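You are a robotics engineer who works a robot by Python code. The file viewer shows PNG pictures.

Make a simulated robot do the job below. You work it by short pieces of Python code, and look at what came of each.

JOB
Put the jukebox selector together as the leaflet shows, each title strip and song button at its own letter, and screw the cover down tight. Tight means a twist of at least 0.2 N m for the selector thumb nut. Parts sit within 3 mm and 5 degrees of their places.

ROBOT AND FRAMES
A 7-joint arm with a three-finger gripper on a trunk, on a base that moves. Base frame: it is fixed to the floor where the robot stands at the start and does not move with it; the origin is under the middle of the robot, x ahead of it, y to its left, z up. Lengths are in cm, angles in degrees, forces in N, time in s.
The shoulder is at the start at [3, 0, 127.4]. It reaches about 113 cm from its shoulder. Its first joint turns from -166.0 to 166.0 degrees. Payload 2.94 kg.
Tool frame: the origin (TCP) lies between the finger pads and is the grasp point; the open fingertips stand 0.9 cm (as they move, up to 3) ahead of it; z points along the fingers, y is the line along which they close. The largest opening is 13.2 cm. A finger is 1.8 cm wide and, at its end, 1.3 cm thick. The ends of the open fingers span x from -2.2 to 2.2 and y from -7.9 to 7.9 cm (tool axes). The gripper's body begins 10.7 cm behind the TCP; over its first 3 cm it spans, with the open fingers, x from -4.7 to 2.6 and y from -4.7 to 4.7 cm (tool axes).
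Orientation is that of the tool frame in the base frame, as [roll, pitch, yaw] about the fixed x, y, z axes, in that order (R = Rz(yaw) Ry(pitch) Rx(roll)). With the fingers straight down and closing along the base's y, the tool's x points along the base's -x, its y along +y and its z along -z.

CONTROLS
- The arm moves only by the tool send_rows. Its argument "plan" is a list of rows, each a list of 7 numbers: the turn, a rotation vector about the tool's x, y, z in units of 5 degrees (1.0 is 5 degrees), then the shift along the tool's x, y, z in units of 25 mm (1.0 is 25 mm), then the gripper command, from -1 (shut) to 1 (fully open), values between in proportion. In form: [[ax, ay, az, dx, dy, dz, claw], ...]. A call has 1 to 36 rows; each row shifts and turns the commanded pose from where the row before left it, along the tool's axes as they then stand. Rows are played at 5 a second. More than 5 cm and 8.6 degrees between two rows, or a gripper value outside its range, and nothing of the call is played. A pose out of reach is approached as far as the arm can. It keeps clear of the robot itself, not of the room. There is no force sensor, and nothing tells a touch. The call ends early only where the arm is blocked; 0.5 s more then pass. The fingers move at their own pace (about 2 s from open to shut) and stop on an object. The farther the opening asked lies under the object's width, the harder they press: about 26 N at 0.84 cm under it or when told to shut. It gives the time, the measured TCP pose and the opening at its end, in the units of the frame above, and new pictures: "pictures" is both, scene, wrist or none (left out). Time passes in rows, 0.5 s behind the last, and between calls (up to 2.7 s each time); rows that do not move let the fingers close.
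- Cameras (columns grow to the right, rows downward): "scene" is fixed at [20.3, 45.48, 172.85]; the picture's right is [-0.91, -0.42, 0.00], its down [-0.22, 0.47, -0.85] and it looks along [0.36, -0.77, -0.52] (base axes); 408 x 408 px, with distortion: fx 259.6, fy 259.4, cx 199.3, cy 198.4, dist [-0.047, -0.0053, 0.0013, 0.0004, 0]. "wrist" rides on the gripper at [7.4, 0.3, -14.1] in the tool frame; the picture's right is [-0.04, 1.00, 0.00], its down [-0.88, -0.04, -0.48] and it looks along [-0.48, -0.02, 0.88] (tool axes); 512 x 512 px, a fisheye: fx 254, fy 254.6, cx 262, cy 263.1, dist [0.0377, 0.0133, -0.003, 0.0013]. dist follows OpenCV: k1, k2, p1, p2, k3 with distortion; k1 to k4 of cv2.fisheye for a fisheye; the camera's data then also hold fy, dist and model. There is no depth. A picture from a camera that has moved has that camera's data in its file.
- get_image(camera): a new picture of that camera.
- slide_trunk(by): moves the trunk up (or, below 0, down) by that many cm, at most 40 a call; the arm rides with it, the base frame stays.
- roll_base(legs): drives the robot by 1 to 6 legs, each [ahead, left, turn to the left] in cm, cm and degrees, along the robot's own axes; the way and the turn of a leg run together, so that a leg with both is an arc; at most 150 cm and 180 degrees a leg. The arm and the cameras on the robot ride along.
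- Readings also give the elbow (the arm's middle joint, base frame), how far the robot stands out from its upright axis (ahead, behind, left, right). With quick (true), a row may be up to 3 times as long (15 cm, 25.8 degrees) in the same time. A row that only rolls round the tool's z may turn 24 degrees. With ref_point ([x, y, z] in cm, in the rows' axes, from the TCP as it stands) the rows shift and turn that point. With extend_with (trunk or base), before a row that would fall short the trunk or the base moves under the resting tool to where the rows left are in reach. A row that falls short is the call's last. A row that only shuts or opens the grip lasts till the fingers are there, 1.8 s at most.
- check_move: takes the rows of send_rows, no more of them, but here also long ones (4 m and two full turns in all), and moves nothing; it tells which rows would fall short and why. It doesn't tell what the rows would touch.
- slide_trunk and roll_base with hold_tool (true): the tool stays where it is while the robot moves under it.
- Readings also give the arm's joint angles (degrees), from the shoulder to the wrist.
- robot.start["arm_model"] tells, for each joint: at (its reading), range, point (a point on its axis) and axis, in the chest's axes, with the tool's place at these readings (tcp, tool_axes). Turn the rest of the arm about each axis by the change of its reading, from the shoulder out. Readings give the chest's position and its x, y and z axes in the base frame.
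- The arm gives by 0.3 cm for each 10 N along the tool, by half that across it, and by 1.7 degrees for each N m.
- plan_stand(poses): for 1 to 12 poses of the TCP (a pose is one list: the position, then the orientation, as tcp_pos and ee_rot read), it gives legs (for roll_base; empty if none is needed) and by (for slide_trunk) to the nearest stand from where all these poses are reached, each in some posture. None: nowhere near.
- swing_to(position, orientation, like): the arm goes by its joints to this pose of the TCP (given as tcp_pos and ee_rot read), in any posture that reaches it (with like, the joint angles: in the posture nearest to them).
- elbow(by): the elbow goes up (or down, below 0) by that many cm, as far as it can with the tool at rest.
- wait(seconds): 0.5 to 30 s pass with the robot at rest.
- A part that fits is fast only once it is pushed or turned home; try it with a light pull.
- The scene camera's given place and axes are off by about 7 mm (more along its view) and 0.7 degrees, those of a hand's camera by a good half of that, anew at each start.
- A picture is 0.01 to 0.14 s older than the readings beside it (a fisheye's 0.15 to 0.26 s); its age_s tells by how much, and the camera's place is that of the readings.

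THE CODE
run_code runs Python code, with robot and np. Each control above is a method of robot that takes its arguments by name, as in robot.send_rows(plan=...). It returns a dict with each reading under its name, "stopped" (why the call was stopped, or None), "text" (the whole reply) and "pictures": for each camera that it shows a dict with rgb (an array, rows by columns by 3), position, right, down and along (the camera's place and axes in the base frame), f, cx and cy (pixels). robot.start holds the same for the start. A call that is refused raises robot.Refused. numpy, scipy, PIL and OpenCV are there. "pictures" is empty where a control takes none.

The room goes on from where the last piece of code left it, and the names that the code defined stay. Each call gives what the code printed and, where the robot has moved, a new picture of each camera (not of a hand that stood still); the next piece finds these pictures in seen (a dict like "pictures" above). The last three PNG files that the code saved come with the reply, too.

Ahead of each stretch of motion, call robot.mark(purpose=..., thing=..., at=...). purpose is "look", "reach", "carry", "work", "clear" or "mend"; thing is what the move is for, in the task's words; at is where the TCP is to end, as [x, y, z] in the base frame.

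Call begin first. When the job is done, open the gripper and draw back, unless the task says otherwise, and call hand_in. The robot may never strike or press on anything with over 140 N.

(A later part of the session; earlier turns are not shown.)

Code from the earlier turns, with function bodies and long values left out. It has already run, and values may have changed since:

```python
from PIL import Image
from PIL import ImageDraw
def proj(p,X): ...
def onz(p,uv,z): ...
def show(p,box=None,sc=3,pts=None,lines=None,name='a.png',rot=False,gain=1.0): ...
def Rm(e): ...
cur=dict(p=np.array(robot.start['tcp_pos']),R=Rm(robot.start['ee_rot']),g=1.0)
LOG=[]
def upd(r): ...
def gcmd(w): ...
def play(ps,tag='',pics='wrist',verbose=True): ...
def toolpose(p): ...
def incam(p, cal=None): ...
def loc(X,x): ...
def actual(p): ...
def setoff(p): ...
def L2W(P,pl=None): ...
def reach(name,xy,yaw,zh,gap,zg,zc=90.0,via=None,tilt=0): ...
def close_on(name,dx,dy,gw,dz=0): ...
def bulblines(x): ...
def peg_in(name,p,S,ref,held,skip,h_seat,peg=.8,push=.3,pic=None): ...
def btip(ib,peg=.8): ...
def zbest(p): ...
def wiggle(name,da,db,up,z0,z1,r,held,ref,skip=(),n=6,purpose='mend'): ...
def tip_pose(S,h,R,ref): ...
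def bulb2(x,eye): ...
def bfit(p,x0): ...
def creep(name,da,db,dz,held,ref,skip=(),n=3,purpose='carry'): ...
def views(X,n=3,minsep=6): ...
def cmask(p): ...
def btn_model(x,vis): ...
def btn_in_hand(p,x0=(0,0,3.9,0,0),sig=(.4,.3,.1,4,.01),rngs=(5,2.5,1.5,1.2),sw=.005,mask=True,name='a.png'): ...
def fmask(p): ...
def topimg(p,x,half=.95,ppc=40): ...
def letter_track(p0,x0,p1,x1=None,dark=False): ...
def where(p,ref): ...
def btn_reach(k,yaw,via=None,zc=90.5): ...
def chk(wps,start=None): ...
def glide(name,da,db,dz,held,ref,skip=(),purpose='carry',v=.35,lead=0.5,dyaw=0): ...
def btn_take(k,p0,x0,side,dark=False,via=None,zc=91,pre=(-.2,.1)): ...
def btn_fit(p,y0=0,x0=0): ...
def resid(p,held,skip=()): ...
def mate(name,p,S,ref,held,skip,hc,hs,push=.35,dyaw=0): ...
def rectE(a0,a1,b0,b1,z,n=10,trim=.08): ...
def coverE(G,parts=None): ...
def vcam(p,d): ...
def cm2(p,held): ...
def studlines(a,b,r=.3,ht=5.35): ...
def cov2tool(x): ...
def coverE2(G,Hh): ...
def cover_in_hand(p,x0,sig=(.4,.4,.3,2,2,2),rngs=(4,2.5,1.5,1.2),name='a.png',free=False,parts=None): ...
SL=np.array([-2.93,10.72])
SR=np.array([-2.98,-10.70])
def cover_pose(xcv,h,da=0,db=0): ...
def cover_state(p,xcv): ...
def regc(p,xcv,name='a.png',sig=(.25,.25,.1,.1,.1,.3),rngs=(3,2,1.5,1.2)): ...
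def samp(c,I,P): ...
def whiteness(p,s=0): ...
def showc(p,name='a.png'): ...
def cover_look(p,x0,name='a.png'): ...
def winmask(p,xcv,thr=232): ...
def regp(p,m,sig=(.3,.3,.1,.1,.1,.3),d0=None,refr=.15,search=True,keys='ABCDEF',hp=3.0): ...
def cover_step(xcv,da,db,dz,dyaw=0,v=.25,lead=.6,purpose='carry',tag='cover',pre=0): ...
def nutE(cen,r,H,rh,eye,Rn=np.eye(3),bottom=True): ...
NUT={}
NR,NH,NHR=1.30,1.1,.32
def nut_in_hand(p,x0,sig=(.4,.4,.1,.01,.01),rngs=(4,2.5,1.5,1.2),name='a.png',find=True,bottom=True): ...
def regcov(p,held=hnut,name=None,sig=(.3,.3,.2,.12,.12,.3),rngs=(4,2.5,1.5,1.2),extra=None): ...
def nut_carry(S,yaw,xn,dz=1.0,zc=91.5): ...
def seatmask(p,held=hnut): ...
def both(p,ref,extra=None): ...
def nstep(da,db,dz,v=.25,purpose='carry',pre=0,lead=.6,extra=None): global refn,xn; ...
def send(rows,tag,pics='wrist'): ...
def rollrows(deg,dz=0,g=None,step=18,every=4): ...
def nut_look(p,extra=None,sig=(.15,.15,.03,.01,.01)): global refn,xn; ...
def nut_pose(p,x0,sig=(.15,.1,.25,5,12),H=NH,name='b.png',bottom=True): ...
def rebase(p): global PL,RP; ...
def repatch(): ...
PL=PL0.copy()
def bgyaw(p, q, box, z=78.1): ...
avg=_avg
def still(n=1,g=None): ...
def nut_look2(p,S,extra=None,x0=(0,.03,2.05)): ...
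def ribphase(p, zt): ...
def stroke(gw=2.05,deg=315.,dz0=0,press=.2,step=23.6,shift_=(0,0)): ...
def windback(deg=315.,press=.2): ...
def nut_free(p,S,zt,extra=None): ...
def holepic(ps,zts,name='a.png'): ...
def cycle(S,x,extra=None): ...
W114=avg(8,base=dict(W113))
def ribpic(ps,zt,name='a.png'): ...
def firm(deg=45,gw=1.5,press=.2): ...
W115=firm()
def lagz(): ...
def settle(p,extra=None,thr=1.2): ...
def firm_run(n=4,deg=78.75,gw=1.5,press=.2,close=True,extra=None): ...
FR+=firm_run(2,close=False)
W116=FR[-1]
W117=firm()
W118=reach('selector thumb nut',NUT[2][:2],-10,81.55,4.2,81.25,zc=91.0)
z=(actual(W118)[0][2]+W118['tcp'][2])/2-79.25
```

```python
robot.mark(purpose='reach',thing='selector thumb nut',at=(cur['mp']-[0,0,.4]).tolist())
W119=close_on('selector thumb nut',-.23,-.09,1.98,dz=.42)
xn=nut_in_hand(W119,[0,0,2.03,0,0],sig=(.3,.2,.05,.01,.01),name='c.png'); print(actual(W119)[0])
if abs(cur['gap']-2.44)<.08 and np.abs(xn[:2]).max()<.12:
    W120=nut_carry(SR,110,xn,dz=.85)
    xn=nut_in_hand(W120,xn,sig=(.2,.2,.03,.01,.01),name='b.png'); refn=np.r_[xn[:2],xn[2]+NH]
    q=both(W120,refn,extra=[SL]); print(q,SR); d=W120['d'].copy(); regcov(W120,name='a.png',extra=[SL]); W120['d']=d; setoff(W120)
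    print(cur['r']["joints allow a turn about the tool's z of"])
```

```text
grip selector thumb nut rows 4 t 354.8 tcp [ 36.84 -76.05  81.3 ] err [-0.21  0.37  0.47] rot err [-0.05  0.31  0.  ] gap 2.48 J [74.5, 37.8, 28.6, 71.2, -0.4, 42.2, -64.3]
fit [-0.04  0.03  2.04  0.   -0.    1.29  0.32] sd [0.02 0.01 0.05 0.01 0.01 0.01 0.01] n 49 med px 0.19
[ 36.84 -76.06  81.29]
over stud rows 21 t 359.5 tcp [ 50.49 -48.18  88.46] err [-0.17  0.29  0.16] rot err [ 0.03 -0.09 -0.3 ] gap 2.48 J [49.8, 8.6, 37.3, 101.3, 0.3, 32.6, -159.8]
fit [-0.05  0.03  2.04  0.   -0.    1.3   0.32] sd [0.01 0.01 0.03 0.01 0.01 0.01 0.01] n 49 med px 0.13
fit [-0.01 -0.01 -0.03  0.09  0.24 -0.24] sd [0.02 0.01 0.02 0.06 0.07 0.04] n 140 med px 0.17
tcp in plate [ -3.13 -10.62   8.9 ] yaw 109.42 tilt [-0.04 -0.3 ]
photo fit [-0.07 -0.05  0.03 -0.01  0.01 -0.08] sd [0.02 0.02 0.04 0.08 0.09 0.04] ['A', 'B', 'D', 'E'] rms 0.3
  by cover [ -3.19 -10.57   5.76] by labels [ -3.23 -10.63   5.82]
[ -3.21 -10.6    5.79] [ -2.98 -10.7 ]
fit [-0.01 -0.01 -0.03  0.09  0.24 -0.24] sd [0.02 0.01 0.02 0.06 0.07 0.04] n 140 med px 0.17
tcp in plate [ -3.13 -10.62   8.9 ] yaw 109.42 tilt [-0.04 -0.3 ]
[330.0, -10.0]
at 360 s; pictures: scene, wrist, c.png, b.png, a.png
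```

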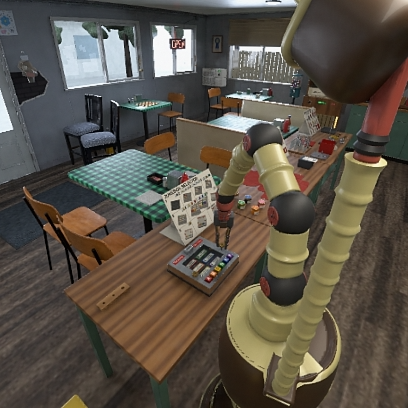

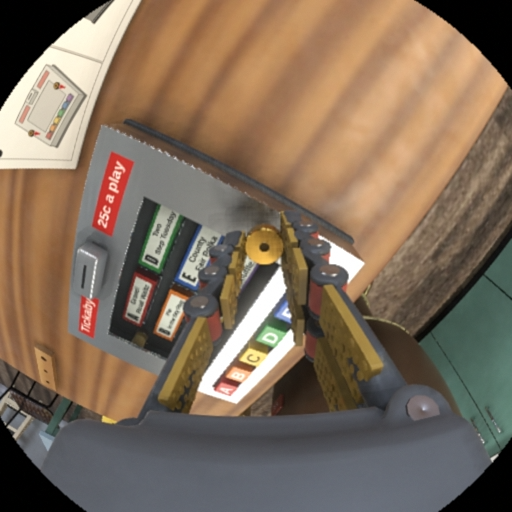

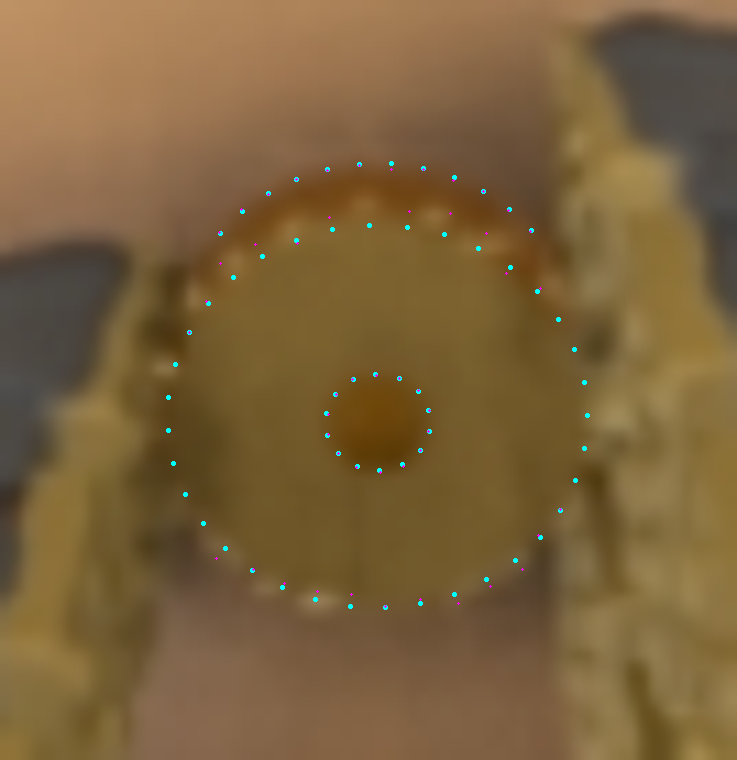

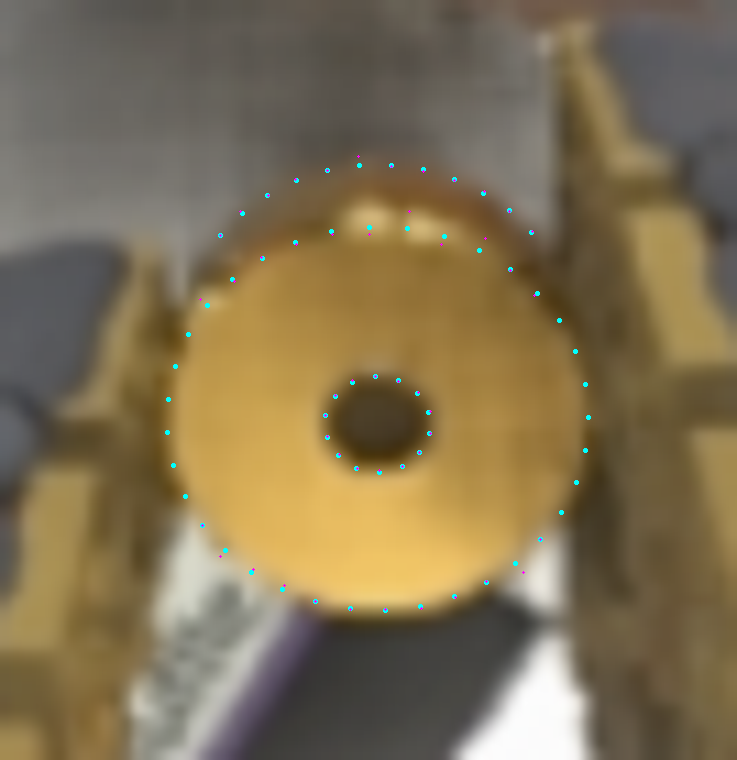

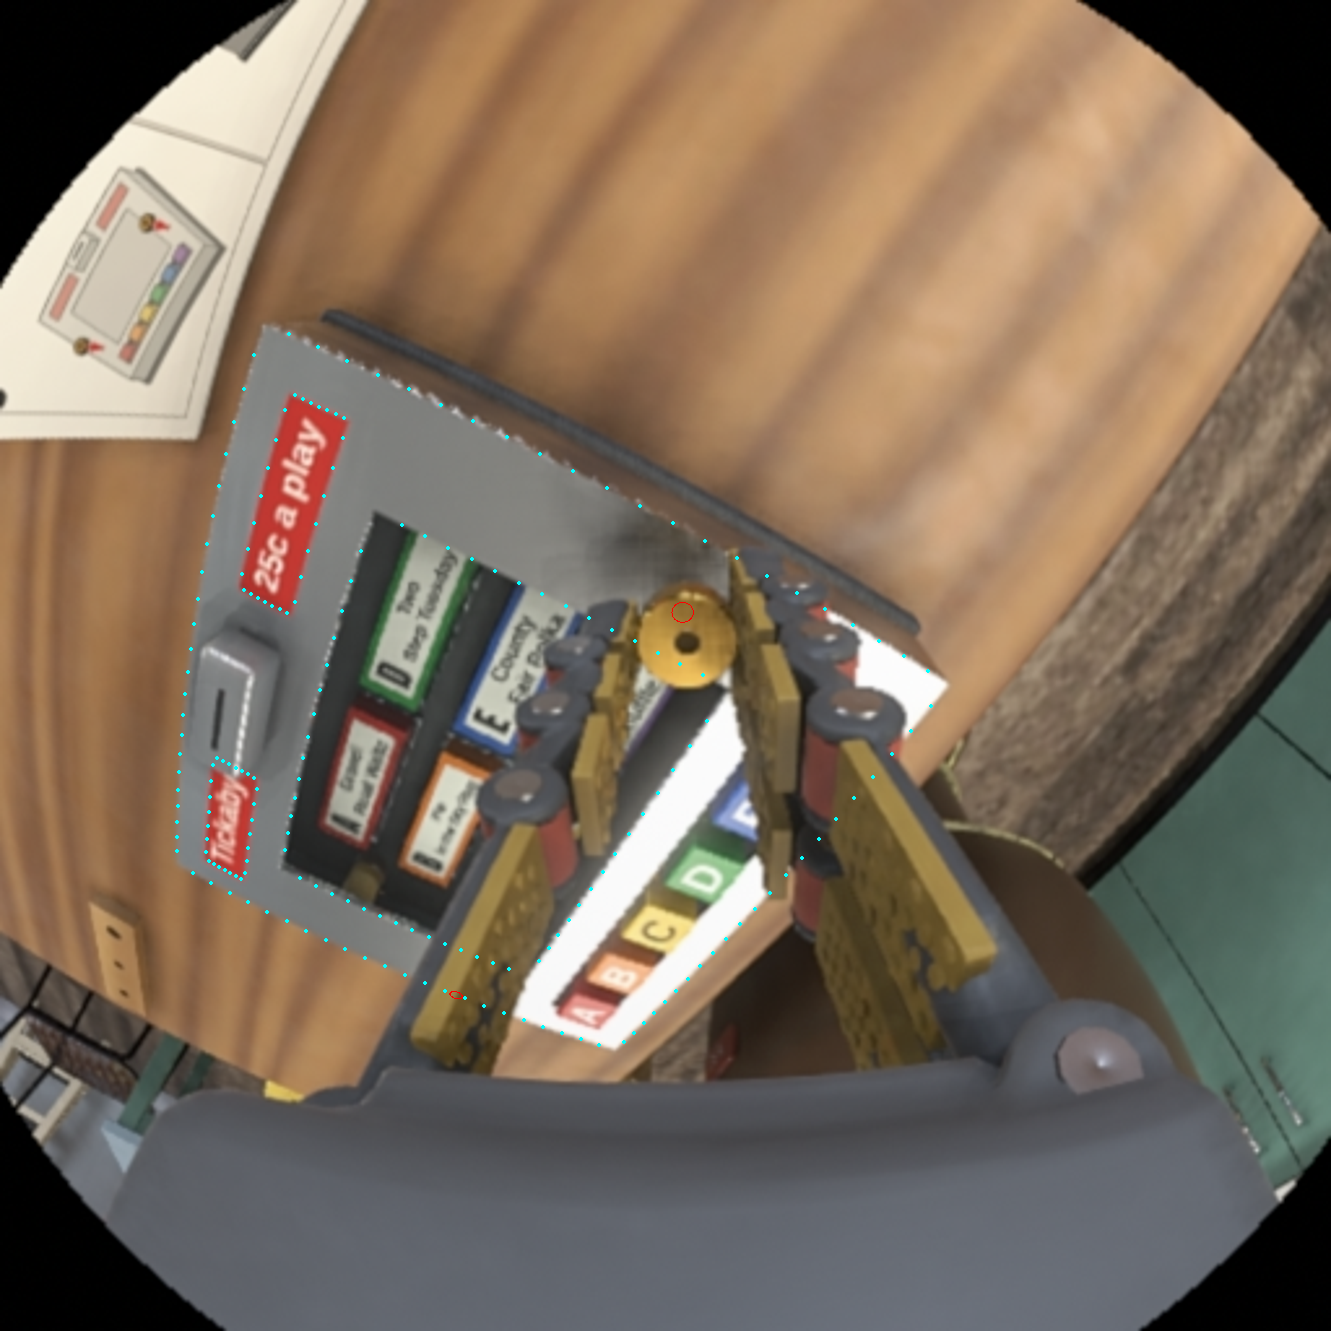

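```python
W121,q=nstep(.19,-.08,-.24,v=.08,extra=[SL])
```

```text
nut rows 3 t 360.2 tcp [ 50.76 -48.25  88.43] err [-0.07  0.34  0.37] rot err [ 0.09  0.03 -0.3 ] gap 2.48 J [49.6, 9.0, 37.2, 101.0, 0.2, 32.6, -159.5]
fit [-0.05  0.03  2.04  0.   -0.    1.31  0.32] sd [0.01 0.01 0.03 0.01 0.01 0.01 0.01] n 50 med px 0.16
fit [-0.13  0.1  -0.06 -0.2   0.07 -0.14] sd [0.02 0.01 0.02 0.06 0.07 0.04] n 138 med px 0.18
tcp in plate [ -2.96 -10.67   8.83] yaw 109.51 tilt [-0.01  0.  ]
photo fit [-0.17  0.07 -0.03 -0.12  0.03 -0.01] sd [0.02 0.02 0.04 0.08 0.09 0.04] ['A', 'B', 'D', 'E'] rms 0.32
  by cover [ -3.01 -10.64   5.69] by labels [ -3.04 -10.67   5.72]
nut bottom [ -3.03 -10.65   5.71] lag 0.16 OFF [ 0.15 -0.41 -0.22]
at 360 s; pictures: scene, wrist, b.png
```

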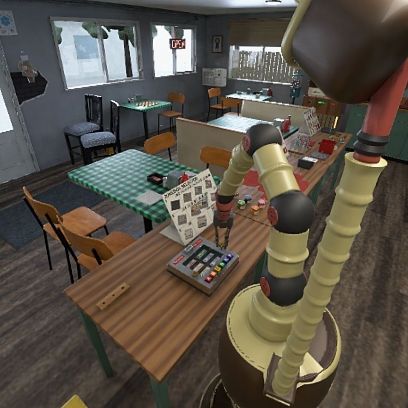

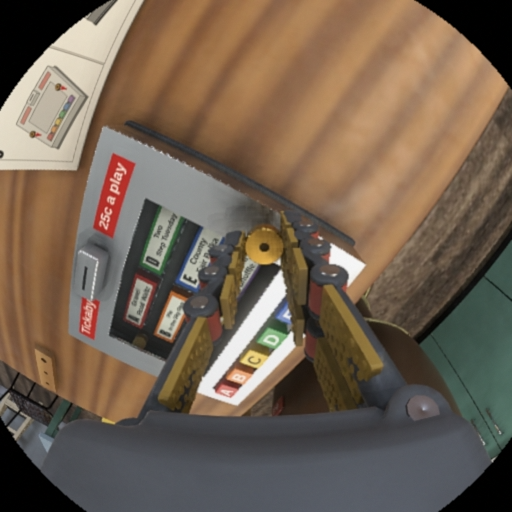

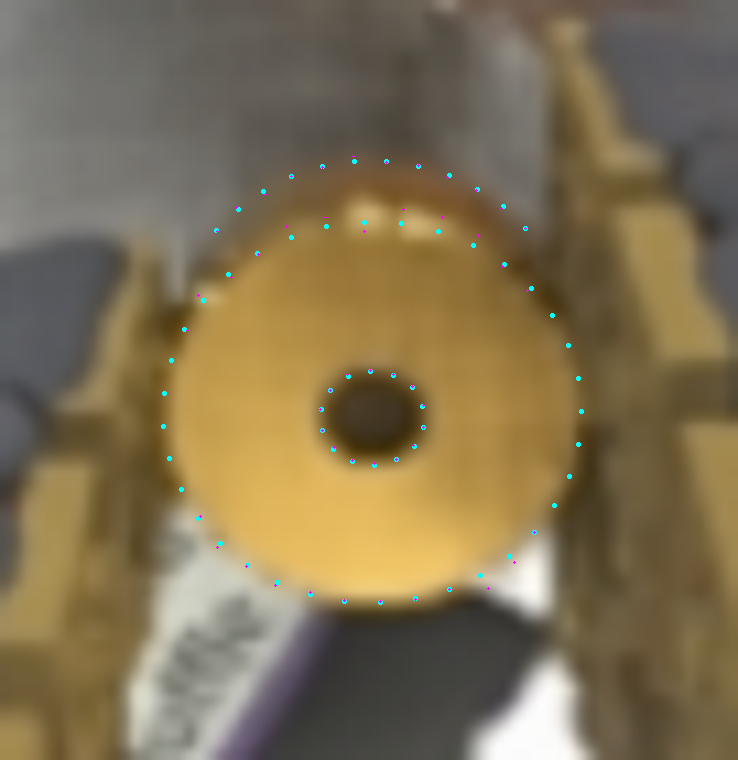

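```python
import inspect
p,q=nstep(.04,-.04,-.85,v=.2,extra=[SL]); pa=p
print(loc(actual(p)[0],PL))
```

```text
nut rows 5 t 361.3 tcp [ 50.7  -48.37  87.94] err [-0.16  0.27  0.73] rot err [ 0.03 -0.09 -0.3 ] gap 2.42 J [49.6, 9.5, 37.4, 100.7, 0.3, 32.3, -159.6]
fit [-0.08  0.03  2.04 -0.   -0.    1.31  0.33] sd [0.02 0.01 0.03 0.01 0.01 0.01 0.01] n 48 med px 0.29
fit [ 0.02  0.09 -0.04 -0.15  0.05 -0.14] sd [0.02 0.01 0.02 0.06 0.07 0.04] n 138 med px 0.17
tcp in plate [ -2.78 -10.78   8.49] yaw 109.47 tilt [-0.09  0.09]
photo fit [-0.02  0.06 -0.01 -0.09  0.    0.01] sd [0.01 0.02 0.03 0.07 0.09 0.04] ['A', 'D', 'E', 'F'] rms 0.32
  by cover [ -2.84 -10.73   5.35] by labels [ -2.87 -10.77   5.39]
nut bottom [ -2.85 -10.75   5.37] lag 0.51 OFF [ 0.04 -0.3  -0.74]
[ -2.8  -10.8    8.51]
at 361 s; pictures: scene, wrist, b.png
```

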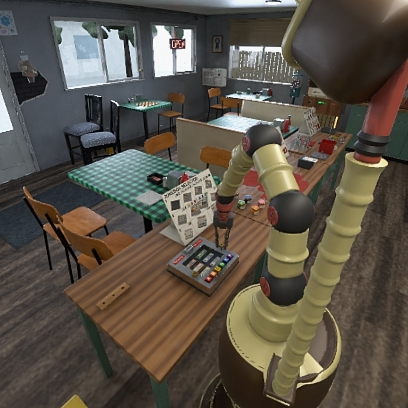

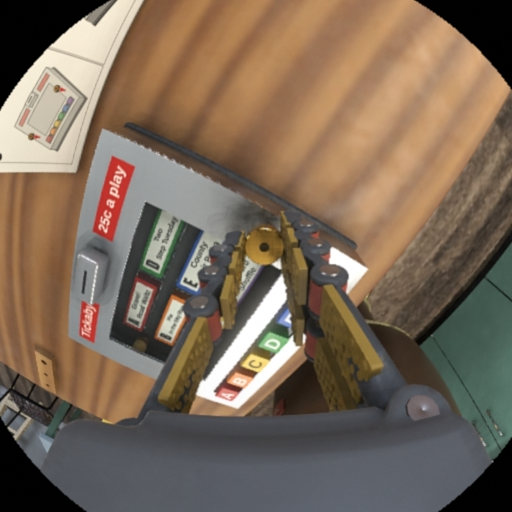

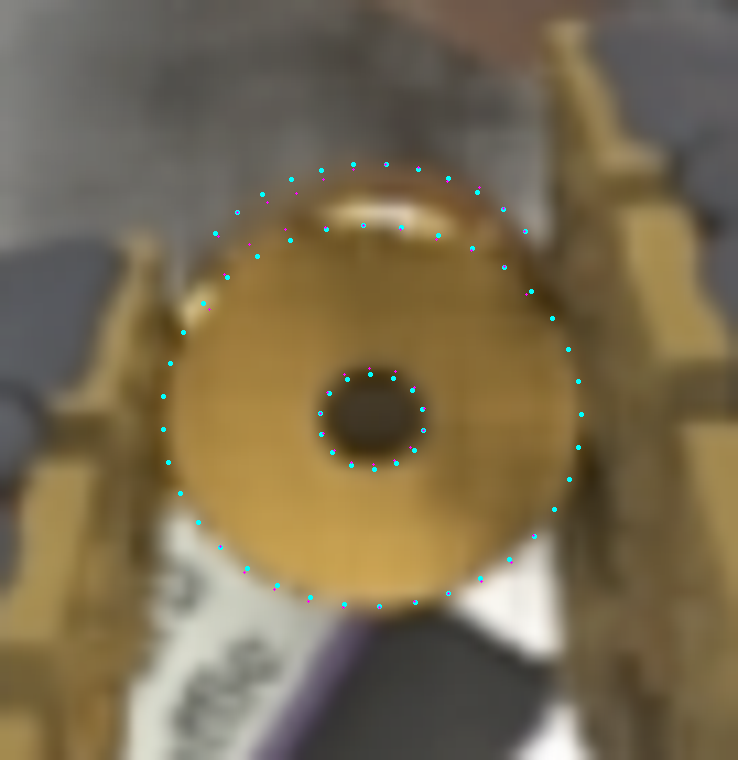

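```python
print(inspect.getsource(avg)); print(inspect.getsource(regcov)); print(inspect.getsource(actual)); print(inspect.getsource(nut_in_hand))
p=avg(8,base=pa) or pa
xn2=nut_in_hand(pa,xn,sig=(.15,.15,.1,.05,.05),name='b.png',rngs=(2,1.5,1.2))
print(both(pa,np.r_[xn2[:2],xn2[2]+NH],[SL]))
print(type(LOG),len(LOG))
```

```text
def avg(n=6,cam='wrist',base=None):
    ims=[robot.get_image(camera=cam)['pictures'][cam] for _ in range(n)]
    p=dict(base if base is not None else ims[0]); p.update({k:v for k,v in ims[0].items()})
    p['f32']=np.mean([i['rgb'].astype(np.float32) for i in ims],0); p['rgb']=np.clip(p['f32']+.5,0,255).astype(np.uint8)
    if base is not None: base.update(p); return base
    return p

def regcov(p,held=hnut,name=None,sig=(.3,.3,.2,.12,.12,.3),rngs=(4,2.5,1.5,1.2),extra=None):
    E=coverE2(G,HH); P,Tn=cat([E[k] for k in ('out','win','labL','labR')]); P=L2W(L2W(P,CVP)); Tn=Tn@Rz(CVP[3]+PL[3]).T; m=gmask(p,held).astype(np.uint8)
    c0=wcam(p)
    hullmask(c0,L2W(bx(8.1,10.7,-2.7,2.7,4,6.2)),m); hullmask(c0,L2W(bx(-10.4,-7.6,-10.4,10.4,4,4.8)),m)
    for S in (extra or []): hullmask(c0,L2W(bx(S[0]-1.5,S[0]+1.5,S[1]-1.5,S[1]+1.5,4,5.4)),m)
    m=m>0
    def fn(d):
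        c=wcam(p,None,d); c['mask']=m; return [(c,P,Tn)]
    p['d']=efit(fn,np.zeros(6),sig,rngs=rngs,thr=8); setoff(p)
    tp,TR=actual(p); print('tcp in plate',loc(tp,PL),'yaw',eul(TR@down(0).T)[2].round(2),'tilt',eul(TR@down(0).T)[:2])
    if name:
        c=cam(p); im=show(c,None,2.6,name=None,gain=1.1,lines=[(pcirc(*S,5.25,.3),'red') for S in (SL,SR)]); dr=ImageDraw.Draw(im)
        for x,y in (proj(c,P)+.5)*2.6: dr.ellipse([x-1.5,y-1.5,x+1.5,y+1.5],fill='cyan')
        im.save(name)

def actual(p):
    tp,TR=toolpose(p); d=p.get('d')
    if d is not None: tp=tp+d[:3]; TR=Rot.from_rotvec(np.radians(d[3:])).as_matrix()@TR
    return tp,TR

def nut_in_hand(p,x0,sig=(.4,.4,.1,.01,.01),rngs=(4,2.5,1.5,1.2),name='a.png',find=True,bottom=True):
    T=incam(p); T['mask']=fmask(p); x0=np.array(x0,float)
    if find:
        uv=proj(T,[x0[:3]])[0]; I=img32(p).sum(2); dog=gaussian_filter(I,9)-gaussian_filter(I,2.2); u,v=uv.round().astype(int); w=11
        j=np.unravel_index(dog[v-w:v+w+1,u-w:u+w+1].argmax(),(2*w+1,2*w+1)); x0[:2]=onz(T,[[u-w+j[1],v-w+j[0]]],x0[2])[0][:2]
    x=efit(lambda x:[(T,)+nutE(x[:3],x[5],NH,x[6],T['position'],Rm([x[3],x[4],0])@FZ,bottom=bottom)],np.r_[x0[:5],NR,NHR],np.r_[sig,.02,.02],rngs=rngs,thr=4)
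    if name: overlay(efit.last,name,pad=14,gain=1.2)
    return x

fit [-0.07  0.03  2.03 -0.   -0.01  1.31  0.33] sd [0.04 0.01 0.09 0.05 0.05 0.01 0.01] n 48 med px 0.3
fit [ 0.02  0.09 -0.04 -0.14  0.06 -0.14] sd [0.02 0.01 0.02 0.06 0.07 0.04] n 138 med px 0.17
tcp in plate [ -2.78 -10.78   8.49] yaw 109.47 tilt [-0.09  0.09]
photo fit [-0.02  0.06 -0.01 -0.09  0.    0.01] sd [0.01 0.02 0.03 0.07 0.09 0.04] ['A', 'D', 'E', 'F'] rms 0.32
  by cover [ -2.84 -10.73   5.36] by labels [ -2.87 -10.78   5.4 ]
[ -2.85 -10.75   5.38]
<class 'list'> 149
at 361 s; pictures: b.png
```

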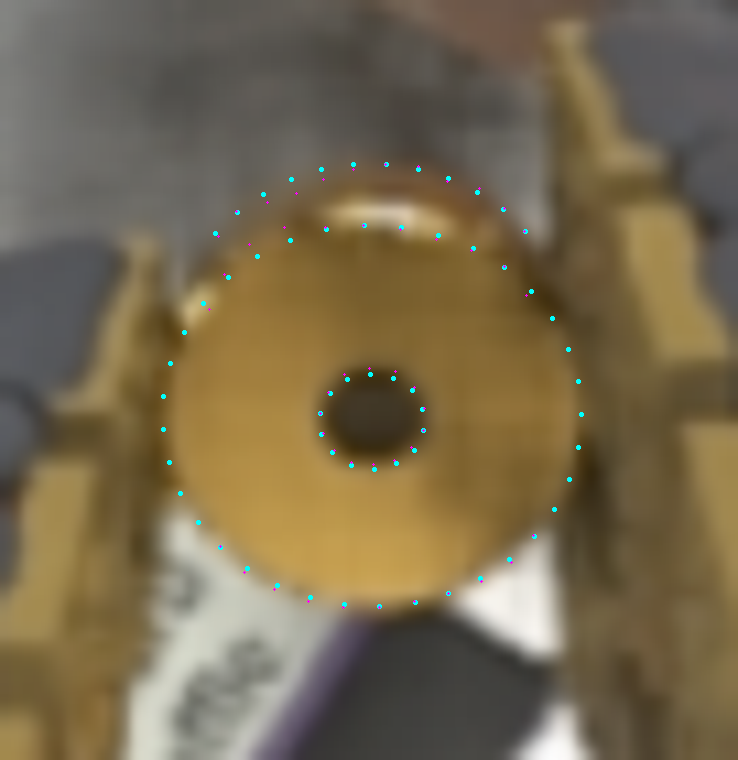

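```python
p,q=nstep(-.10,.04,.5,v=.25,purpose='carry',lead=1.0,extra=[SL]); pb=p
print(loc(actual(p)[0],PL))
```

```text
nut rows 2 t 362.2 tcp [ 50.77 -48.36  87.97] err [0.   0.22 0.26] rot err [ 0.  -0.  -0.3] gap 2.42 J [49.5, 9.2, 37.4, 100.9, 0.2, 32.2, -159.5]
fit [-0.09  0.03  2.04 -0.   -0.    1.32  0.32] sd [0.02 0.01 0.03 0.01 0.01 0.01 0.01] n 49 med px 0.3
fit [ 0.09 -0.01  0.03 -0.17  0.13 -0.06] sd [0.02 0.01 0.02 0.06 0.07 0.04] n 139 med px 0.18
tcp in plate [ -2.8  -10.64   8.42] yaw 109.48 tilt [0.01 0.02]
photo fit [ 0.05 -0.04  0.03 -0.09 -0.    0.08] sd [0.02 0.02 0.04 0.08 0.09 0.04] ['A', 'D', 'E'] rms 0.32
  by cover [ -2.88 -10.58   5.29] by labels [ -2.91 -10.62   5.29]
nut bottom [ -2.89 -10.6    5.29] lag -0.58 OFF [-0.06 -0.39 -0.15]
[ -2.82 -10.66   8.42]
at 362 s; pictures: scene, wrist, b.png
```

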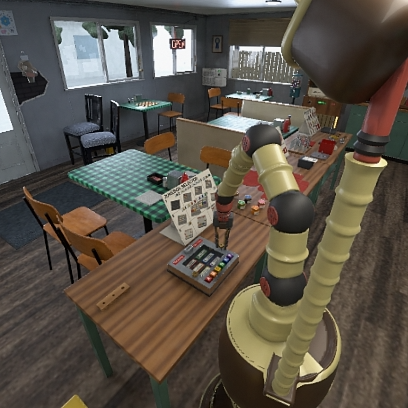

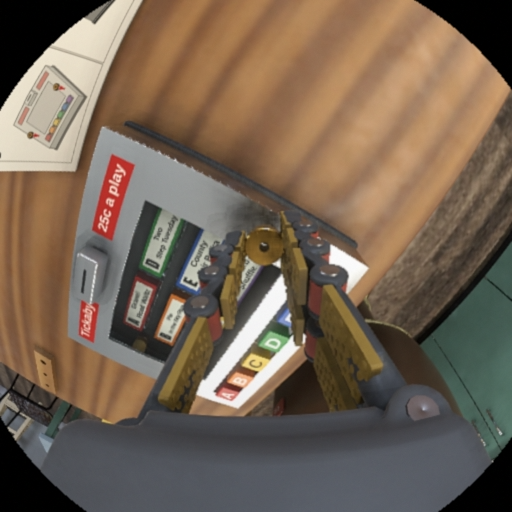

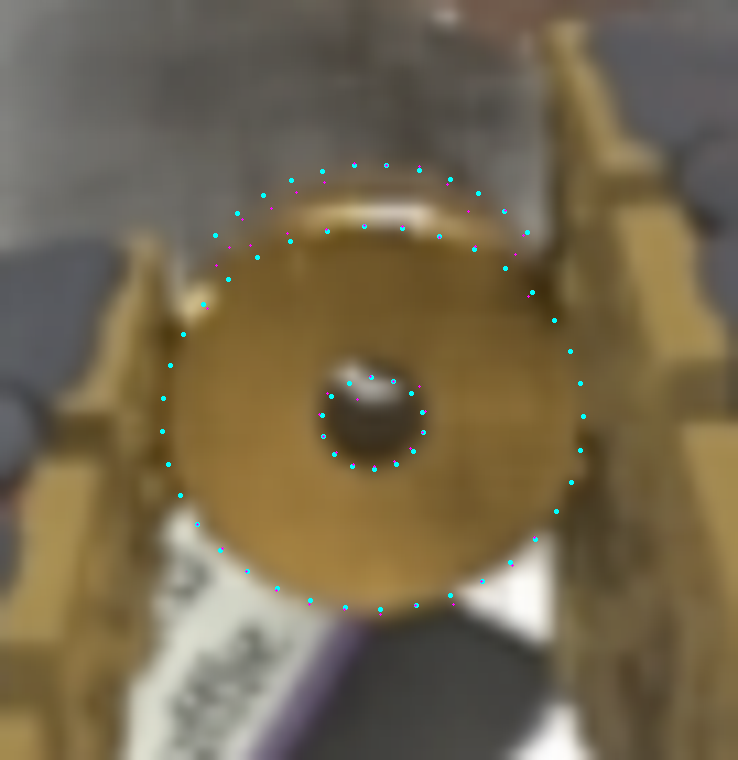

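```python
print([ (i,l.get('tag') if isinstance(l,dict) else None) for i,l in list(enumerate(LOG))[-6:]])
pw=LOG[-3]
holepic([pw,pa,pb],[[-.05,.03,2.04],[-.08,.03,2.04],[-.09,.03,2.04]])
for q_ in (pw,pa,pb): print(q_.get('d'), q_.get('age_s'), loc(toolpose(q_)[0],PL))
```

```text
[(144, 'over selector thumb nut'), (145, 'grip selector thumb nut'), (146, 'over stud'), (147, 'nut'), (148, 'nut'), (149, 'nut')]
[-0.15  0.09 -0.05 -0.16  0.05 -0.07] 0.221 [ -2.81 -10.74   8.89]
[-0.    0.07 -0.03 -0.12  0.03 -0.07] 0.192 [ -2.78 -10.87   8.53]
[ 0.07 -0.02  0.03 -0.13  0.06  0.01] 0.196 [ -2.9  -10.65   8.39]
at 362 s; pictures: a.png
```

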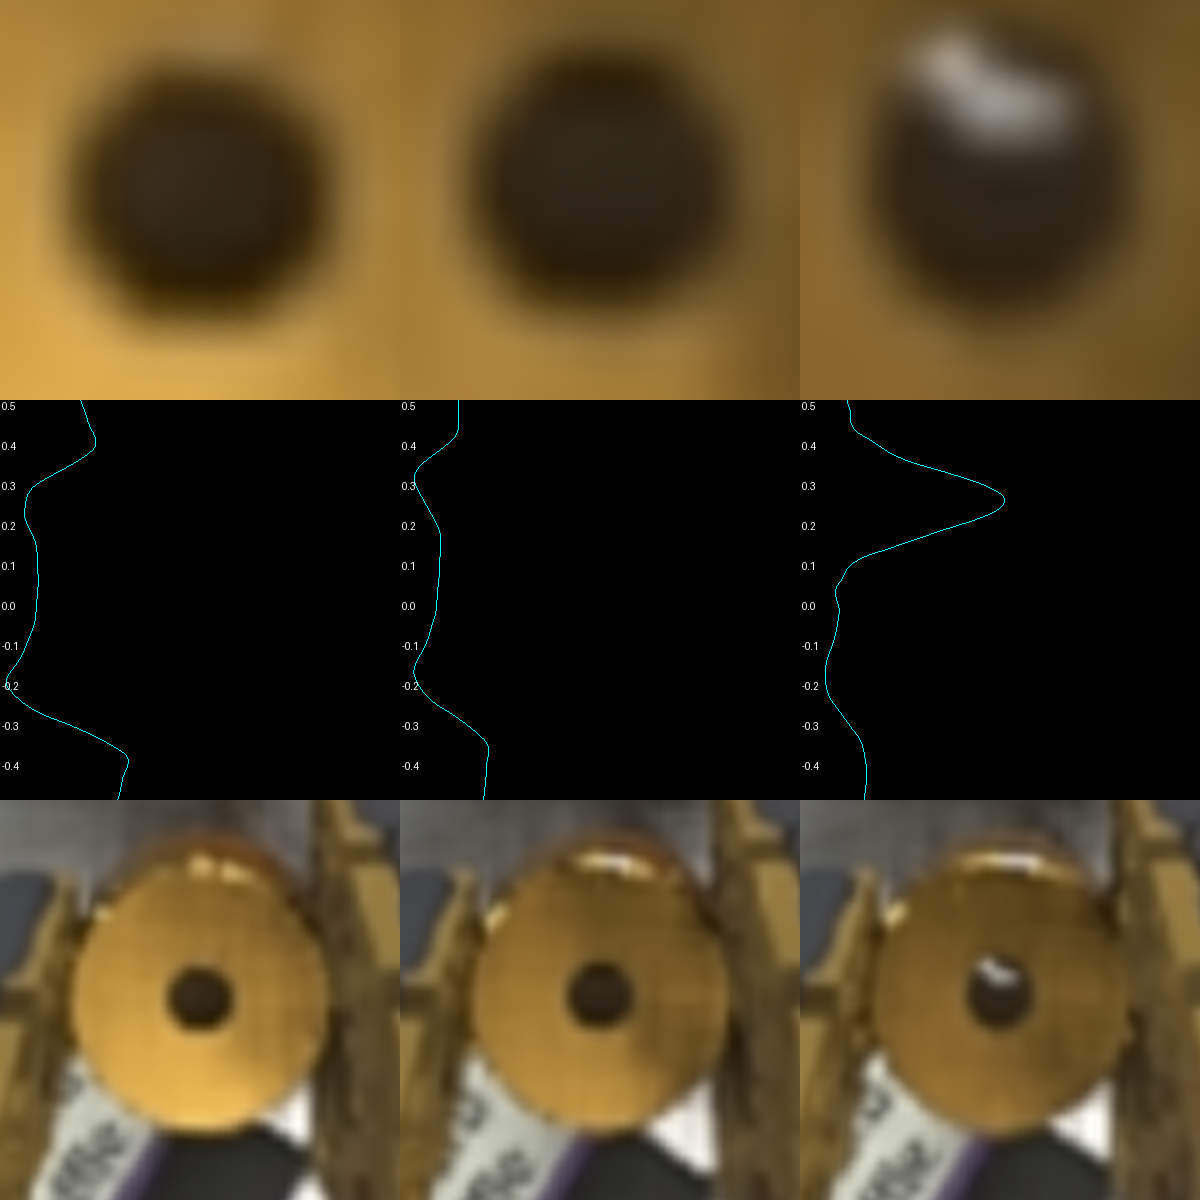

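```python
print([(i,l['tag']) for i,l in list(enumerate(LOG))[-32:]])
idx=[i for i in range(len(LOG)-30,len(LOG))]
o=Image.new('RGB',(1500,1500))
for k,i in enumerate(idx):
    im=show(LOG[i],(238,216,290,272),4.8,name=None); d=ImageDraw.Draw(im); d.text((3,3),str(i)+' '+LOG[i]['tag'],fill='cyan'); o.paste(im,(250*(k%6),280*(k//6)))
o.save('a.png')
```

```text
[(118, 'low cover'), (119, 'cover'), (120, 'cover'), (121, 'cover'), (122, 'over selector thumb nut'), (123, 'grip selector thumb nut'), (124, 'over stud'), (125, 'nut'), (126, 'nut'), (127, 'screw'), (128, 'wind back'), (129, 'screw'), (130, 'screw'), (131, 'wind back'), (132, 'screw'), (133, 'wind back'), (134, 'screw'), (135, 'wind back'), (136, 'screw'), (137, 'tighten'), (138, 'wind back'), (139, 'tighten'), (140, 'tighten'), (141, 'tighten'), (142, 'tighten'), (143, 'tighten'), (144, 'over selector thumb nut'), (145, 'grip selector thumb nut'), (146, 'over stud'), (147, 'nut'), (148, 'nut'), (149, 'nut')]
at 362 s; pictures: a.png
```

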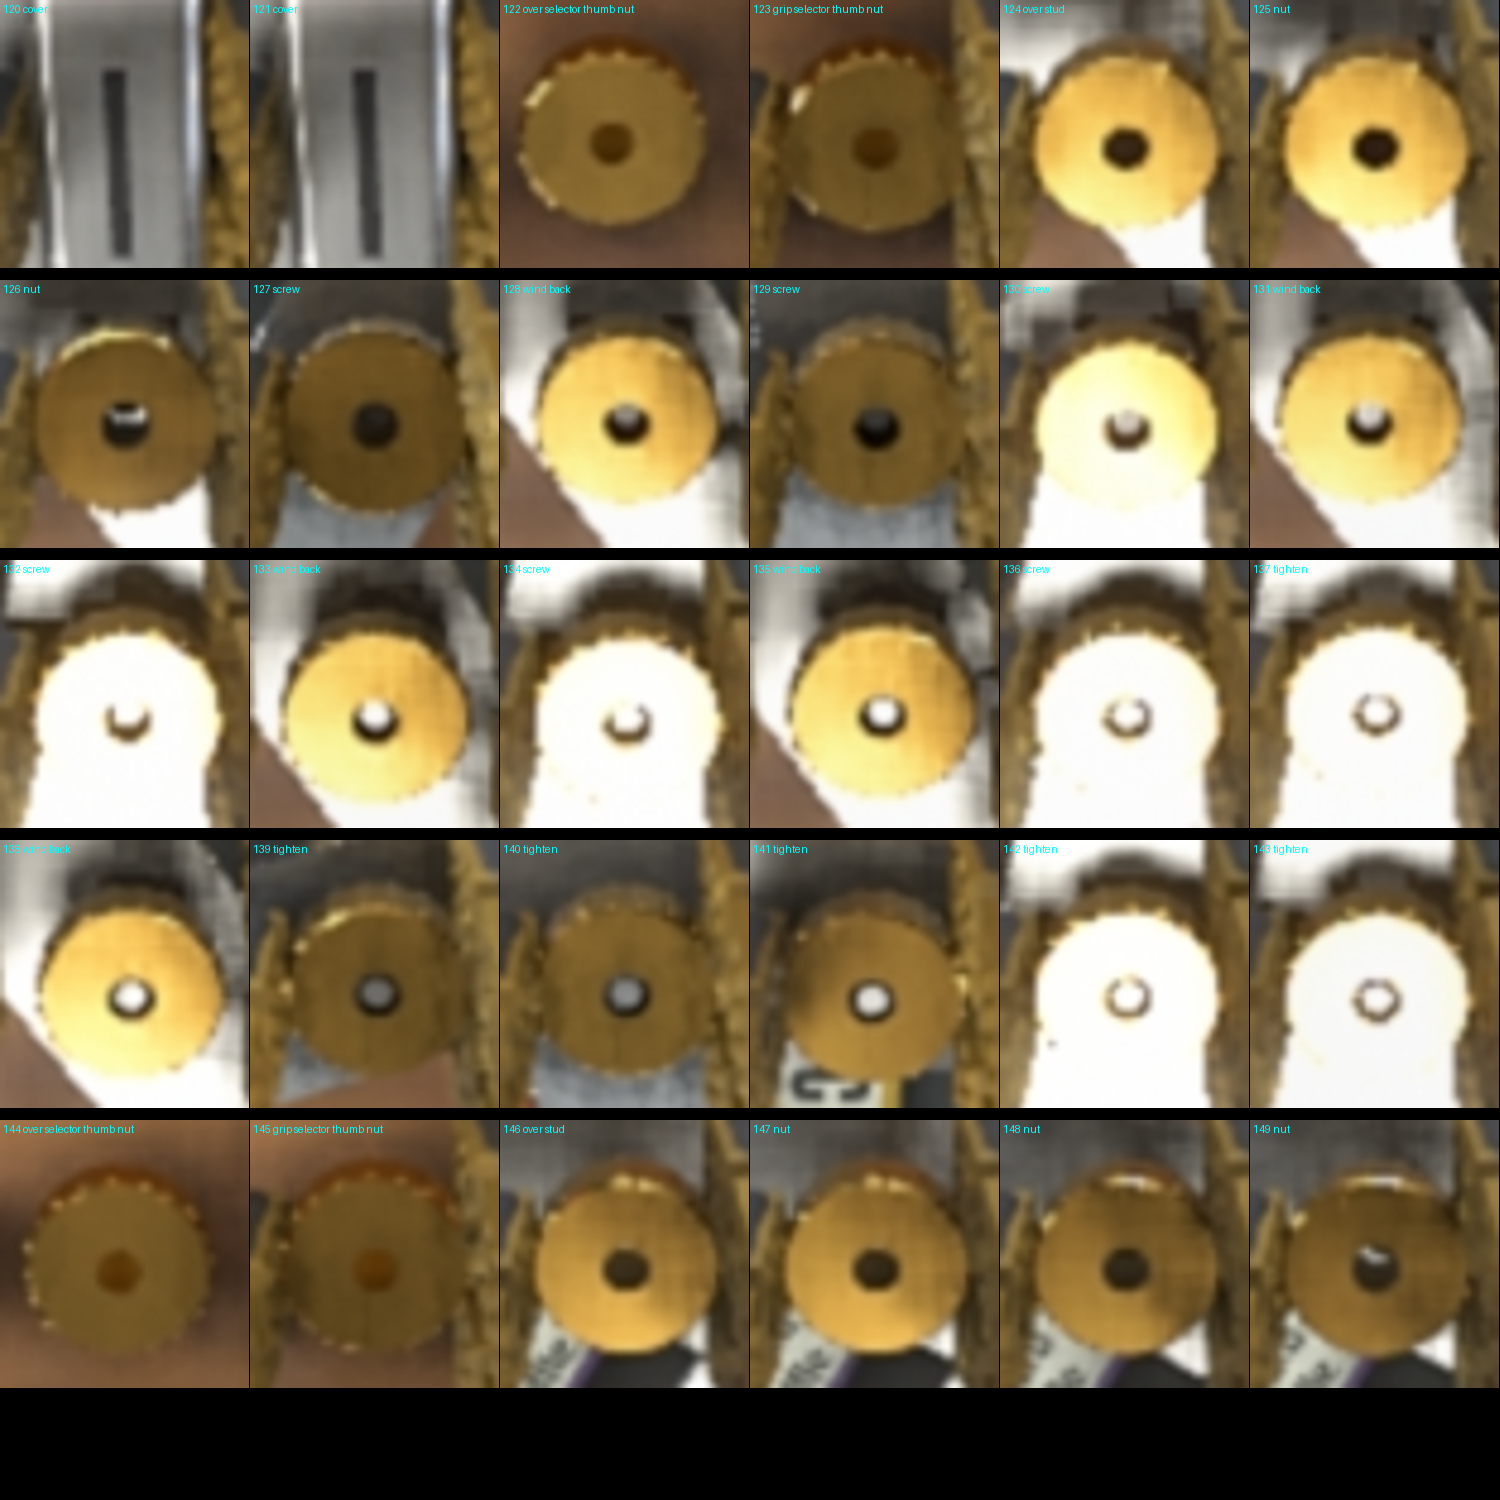

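```python
r=robot.wait(seconds=.5); upd(r); print(r['tcp_pos'],r['finger_gap'])
pc=dict(pb); pc.pop('d'); pc['tcp']=np.array(r['tcp_pos']); pc['R']=Rm(r['ee_rot']); avg(10,base=pc)
print(both(pc,refn,[SL]))
for q_ in (LOG[147],pa,pc,LOG[125],LOG[126]):
    x=nut_pose(q_,[-.05,.03,2.04,0,0],sig=(.3,.3,.3,15,15),H=.95); print(np.round(x,2), 'top',where(q_,x[:3]))
holepic([pb,pc,LOG[126]],[[-.09,.03,2.04]]*3)
```

```text
[50.66, -48.35, 88.07] 2.42
fit [ 0.08  0.08 -0.11 -0.13  0.18 -0.19] sd [0.02 0.01 0.02 0.06 0.07 0.04] n 140 med px 0.17
tcp in plate [ -2.84 -10.68   8.54] yaw 109.45 tilt [-0.   -0.01]
photo fit [ 0.02  0.03 -0.08 -0.11  0.02 -0.04] sd [0.02 0.02 0.04 0.08 0.09 0.04] ['A', 'D', 'E'] rms 0.32
  by cover [ -2.92 -10.62   5.4 ] by labels [ -2.96 -10.68   5.43]
[ -2.94 -10.65   5.42]
fit [ 0.06  0.04  1.84  0.67 -0.99] sd [0.03 0.01 0.07 1.37 0.88] n 50 med px 0.22
[ 0.06  0.04  1.84  0.67 -0.99] top [ -2.97 -10.76   7.  ]
fit [ 0.    0.01  1.9  -3.1  -0.64] sd [0.03 0.01 0.07 1.44 0.9 ] n 48 med px 0.31
[ 0.    0.01  1.9  -3.1  -0.64] top [ -2.81 -10.81   6.61]
fit [-0.29  0.01  2.48 -2.92 -8.89] sd [0.05 0.01 0.11 1.44 1.96] n 49 med px 0.24
[-0.29  0.01  2.48 -2.92 -8.89] top [ -3.03 -10.47   6.08]
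fit [ 0.08  0.03  1.86 -1.33  1.22] sd [0.03 0.01 0.07 1.35 0.91] n 48 med px 0.23
[ 0.08  0.03  1.86 -1.33  1.22] top [-2.78 10.63  6.82]
fit [-0.19  0.01  2.43  1.88 -9.3 ] sd [0.03 0.01 0.08 1.52 1.08] n 50 med px 0.21
[-0.19  0.01  2.43  1.88 -9.3 ] top [-3.07 10.87  5.77]
at 363 s; pictures: scene, wrist, a.png
```

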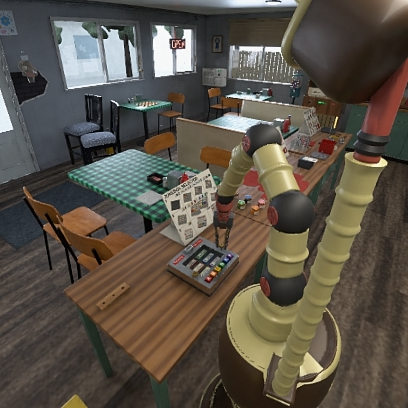

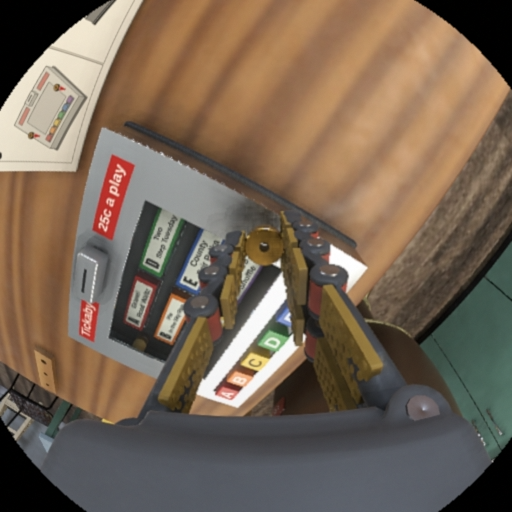

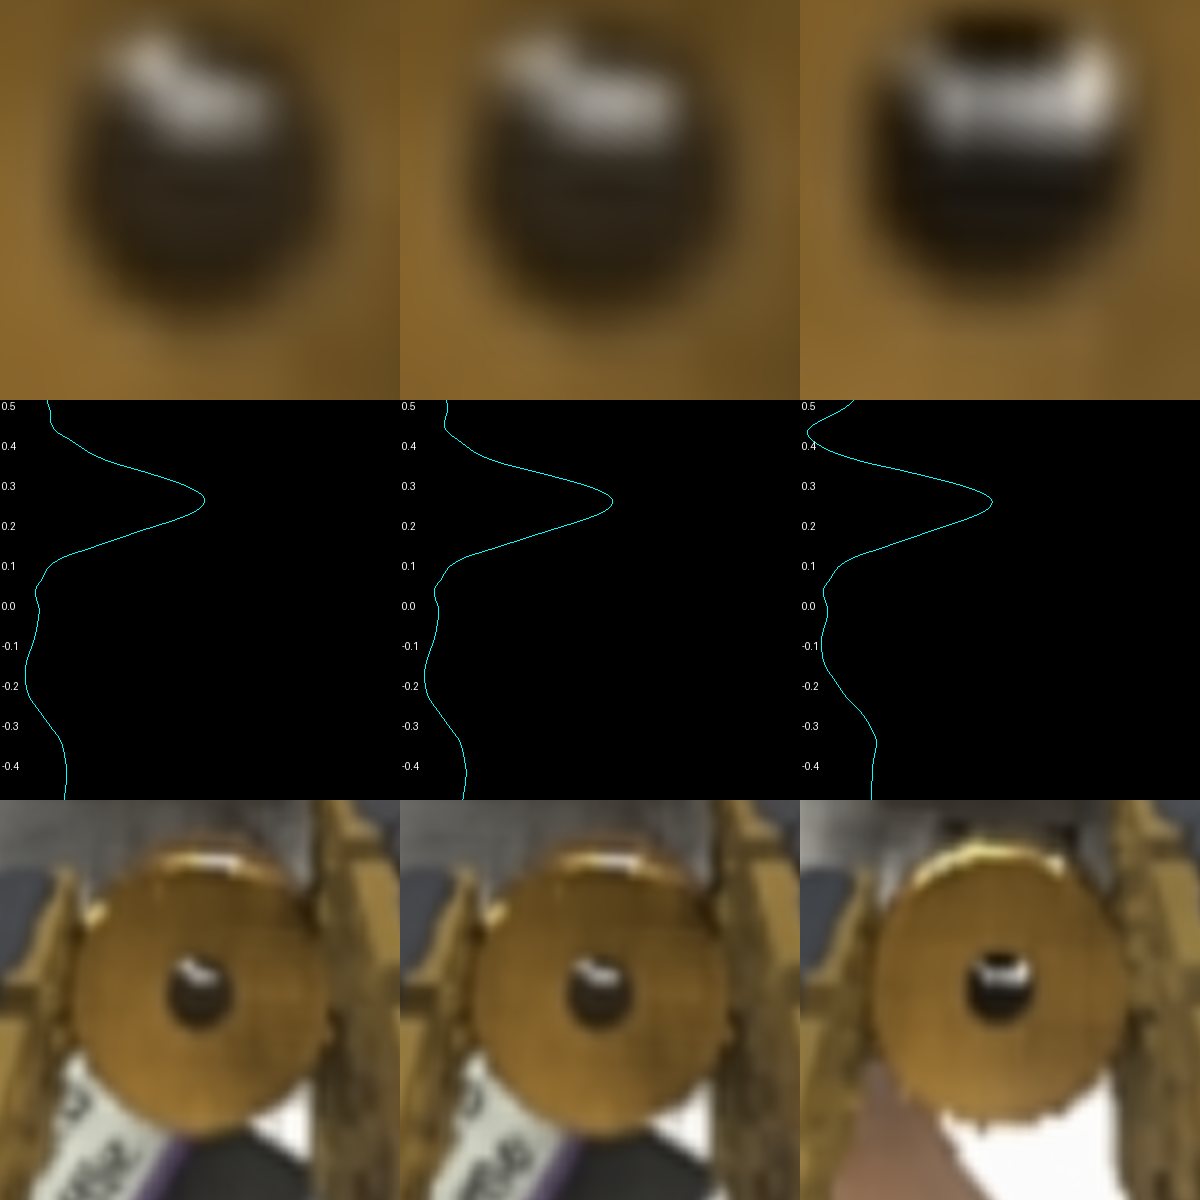

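```python
for q_,S in ((LOG[126],SL),(pb,SR),(pc,SR)):
    t,R=actual(q_); pin=R.T@(L2W(np.array([[S[0],S[1],5.25]]))[0]-t); T=incam(q_)
    print('tcp',loc(t,PL),'pin tip in tool',pin,'on plane 2.04',onz(T,proj(T,[pin]),2.04)[0])
for i in (125,126,127,128,129,130,131):
    q_=LOG[i]; print(i,q_['tag'],loc(actual(q_)[0],PL),q_['gap'], 'd' in q_)
```

```text
tcp [-2.91 10.78  8.2 ] pin tip in tool [0.02 0.06 2.95] on plane 2.04 [0.41 0.07 2.04]
tcp [ -2.82 -10.66   8.42] pin tip in tool [-0.05  0.16  3.17] on plane 2.04 [0.44 0.16 2.04]
tcp [ -2.87 -10.71   8.55] pin tip in tool [-0.07  0.09  3.3 ] on plane 2.04 [0.47 0.11 2.04]
125 nut [-2.83 10.69  8.68] 2.44 True
126 nut [-2.91 10.78  8.2 ] 2.44 True
127 screw [-2.75 10.78  7.89] 2.44 True
128 wind back [-2.84 10.8   7.96] 3.46 True
129 screw [-2.81 10.7   7.72] 2.42 True
130 screw [-2.88 10.78  7.71] 2.42 True
131 wind back [-2.92 10.72  7.81] 3.52 True
at 363 s; pictures: none, as the robot has not moved
```

```python
setoff(pc)
p,q=nstep(-.06,.05,-.4,v=.13,purpose='carry',lead=.6,extra=[SL]); pd_=p
print(loc(actual(p)[0],PL))
x=nut_pose(p,[-.05,.03,2.04,0,0],sig=(.3,.3,.3,15,15),H=.95)
holepic([pc,pd_,LOG[126]],[[-.09,.03,2.04]]*3)
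```

```text
nut rows 4 t 363.6 tcp [ 50.59 -48.32  87.88] err [-0.13  0.2   0.57] rot err [-0.03 -0.22 -0.3 ] gap 2.42 J [49.7, 9.3, 37.5, 100.9, 0.4, 32.0, -159.8]
fit [-0.08  0.03  2.04 -0.   -0.    1.32  0.33] sd [0.02 0.01 0.03 0.01 0.01 0.01 0.01] n 49 med px 0.31
fit [-0.06 -0.08 -0.03 -0.11  0.16 -0.17] sd [0.02 0.01 0.02 0.06 0.07 0.04] n 139 med px 0.17
tcp in plate [ -2.86 -10.75   8.44] yaw 109.44 tilt [-0.07  0.1 ]
photo fit [-0.11 -0.12 -0.01 -0.08  0.    0.  ] sd [0.02 0.02 0.04 0.08 0.09 0.04] ['A', 'D', 'E'] rms 0.32
  by cover [ -2.92 -10.7    5.3 ] by labels [ -2.96 -10.74   5.32]
nut bottom [ -2.94 -10.72   5.31] lag 0.29 OFF [-0.02 -0.23 -0.58]
[ -2.89 -10.78   8.44]
fit [-0.27  0.02  2.49  3.07 -9.16] sd [0.05 0.01 0.11 1.29 1.66] n 50 med px 0.28
at 364 s; pictures: scene, wrist, b.png, a.png
```

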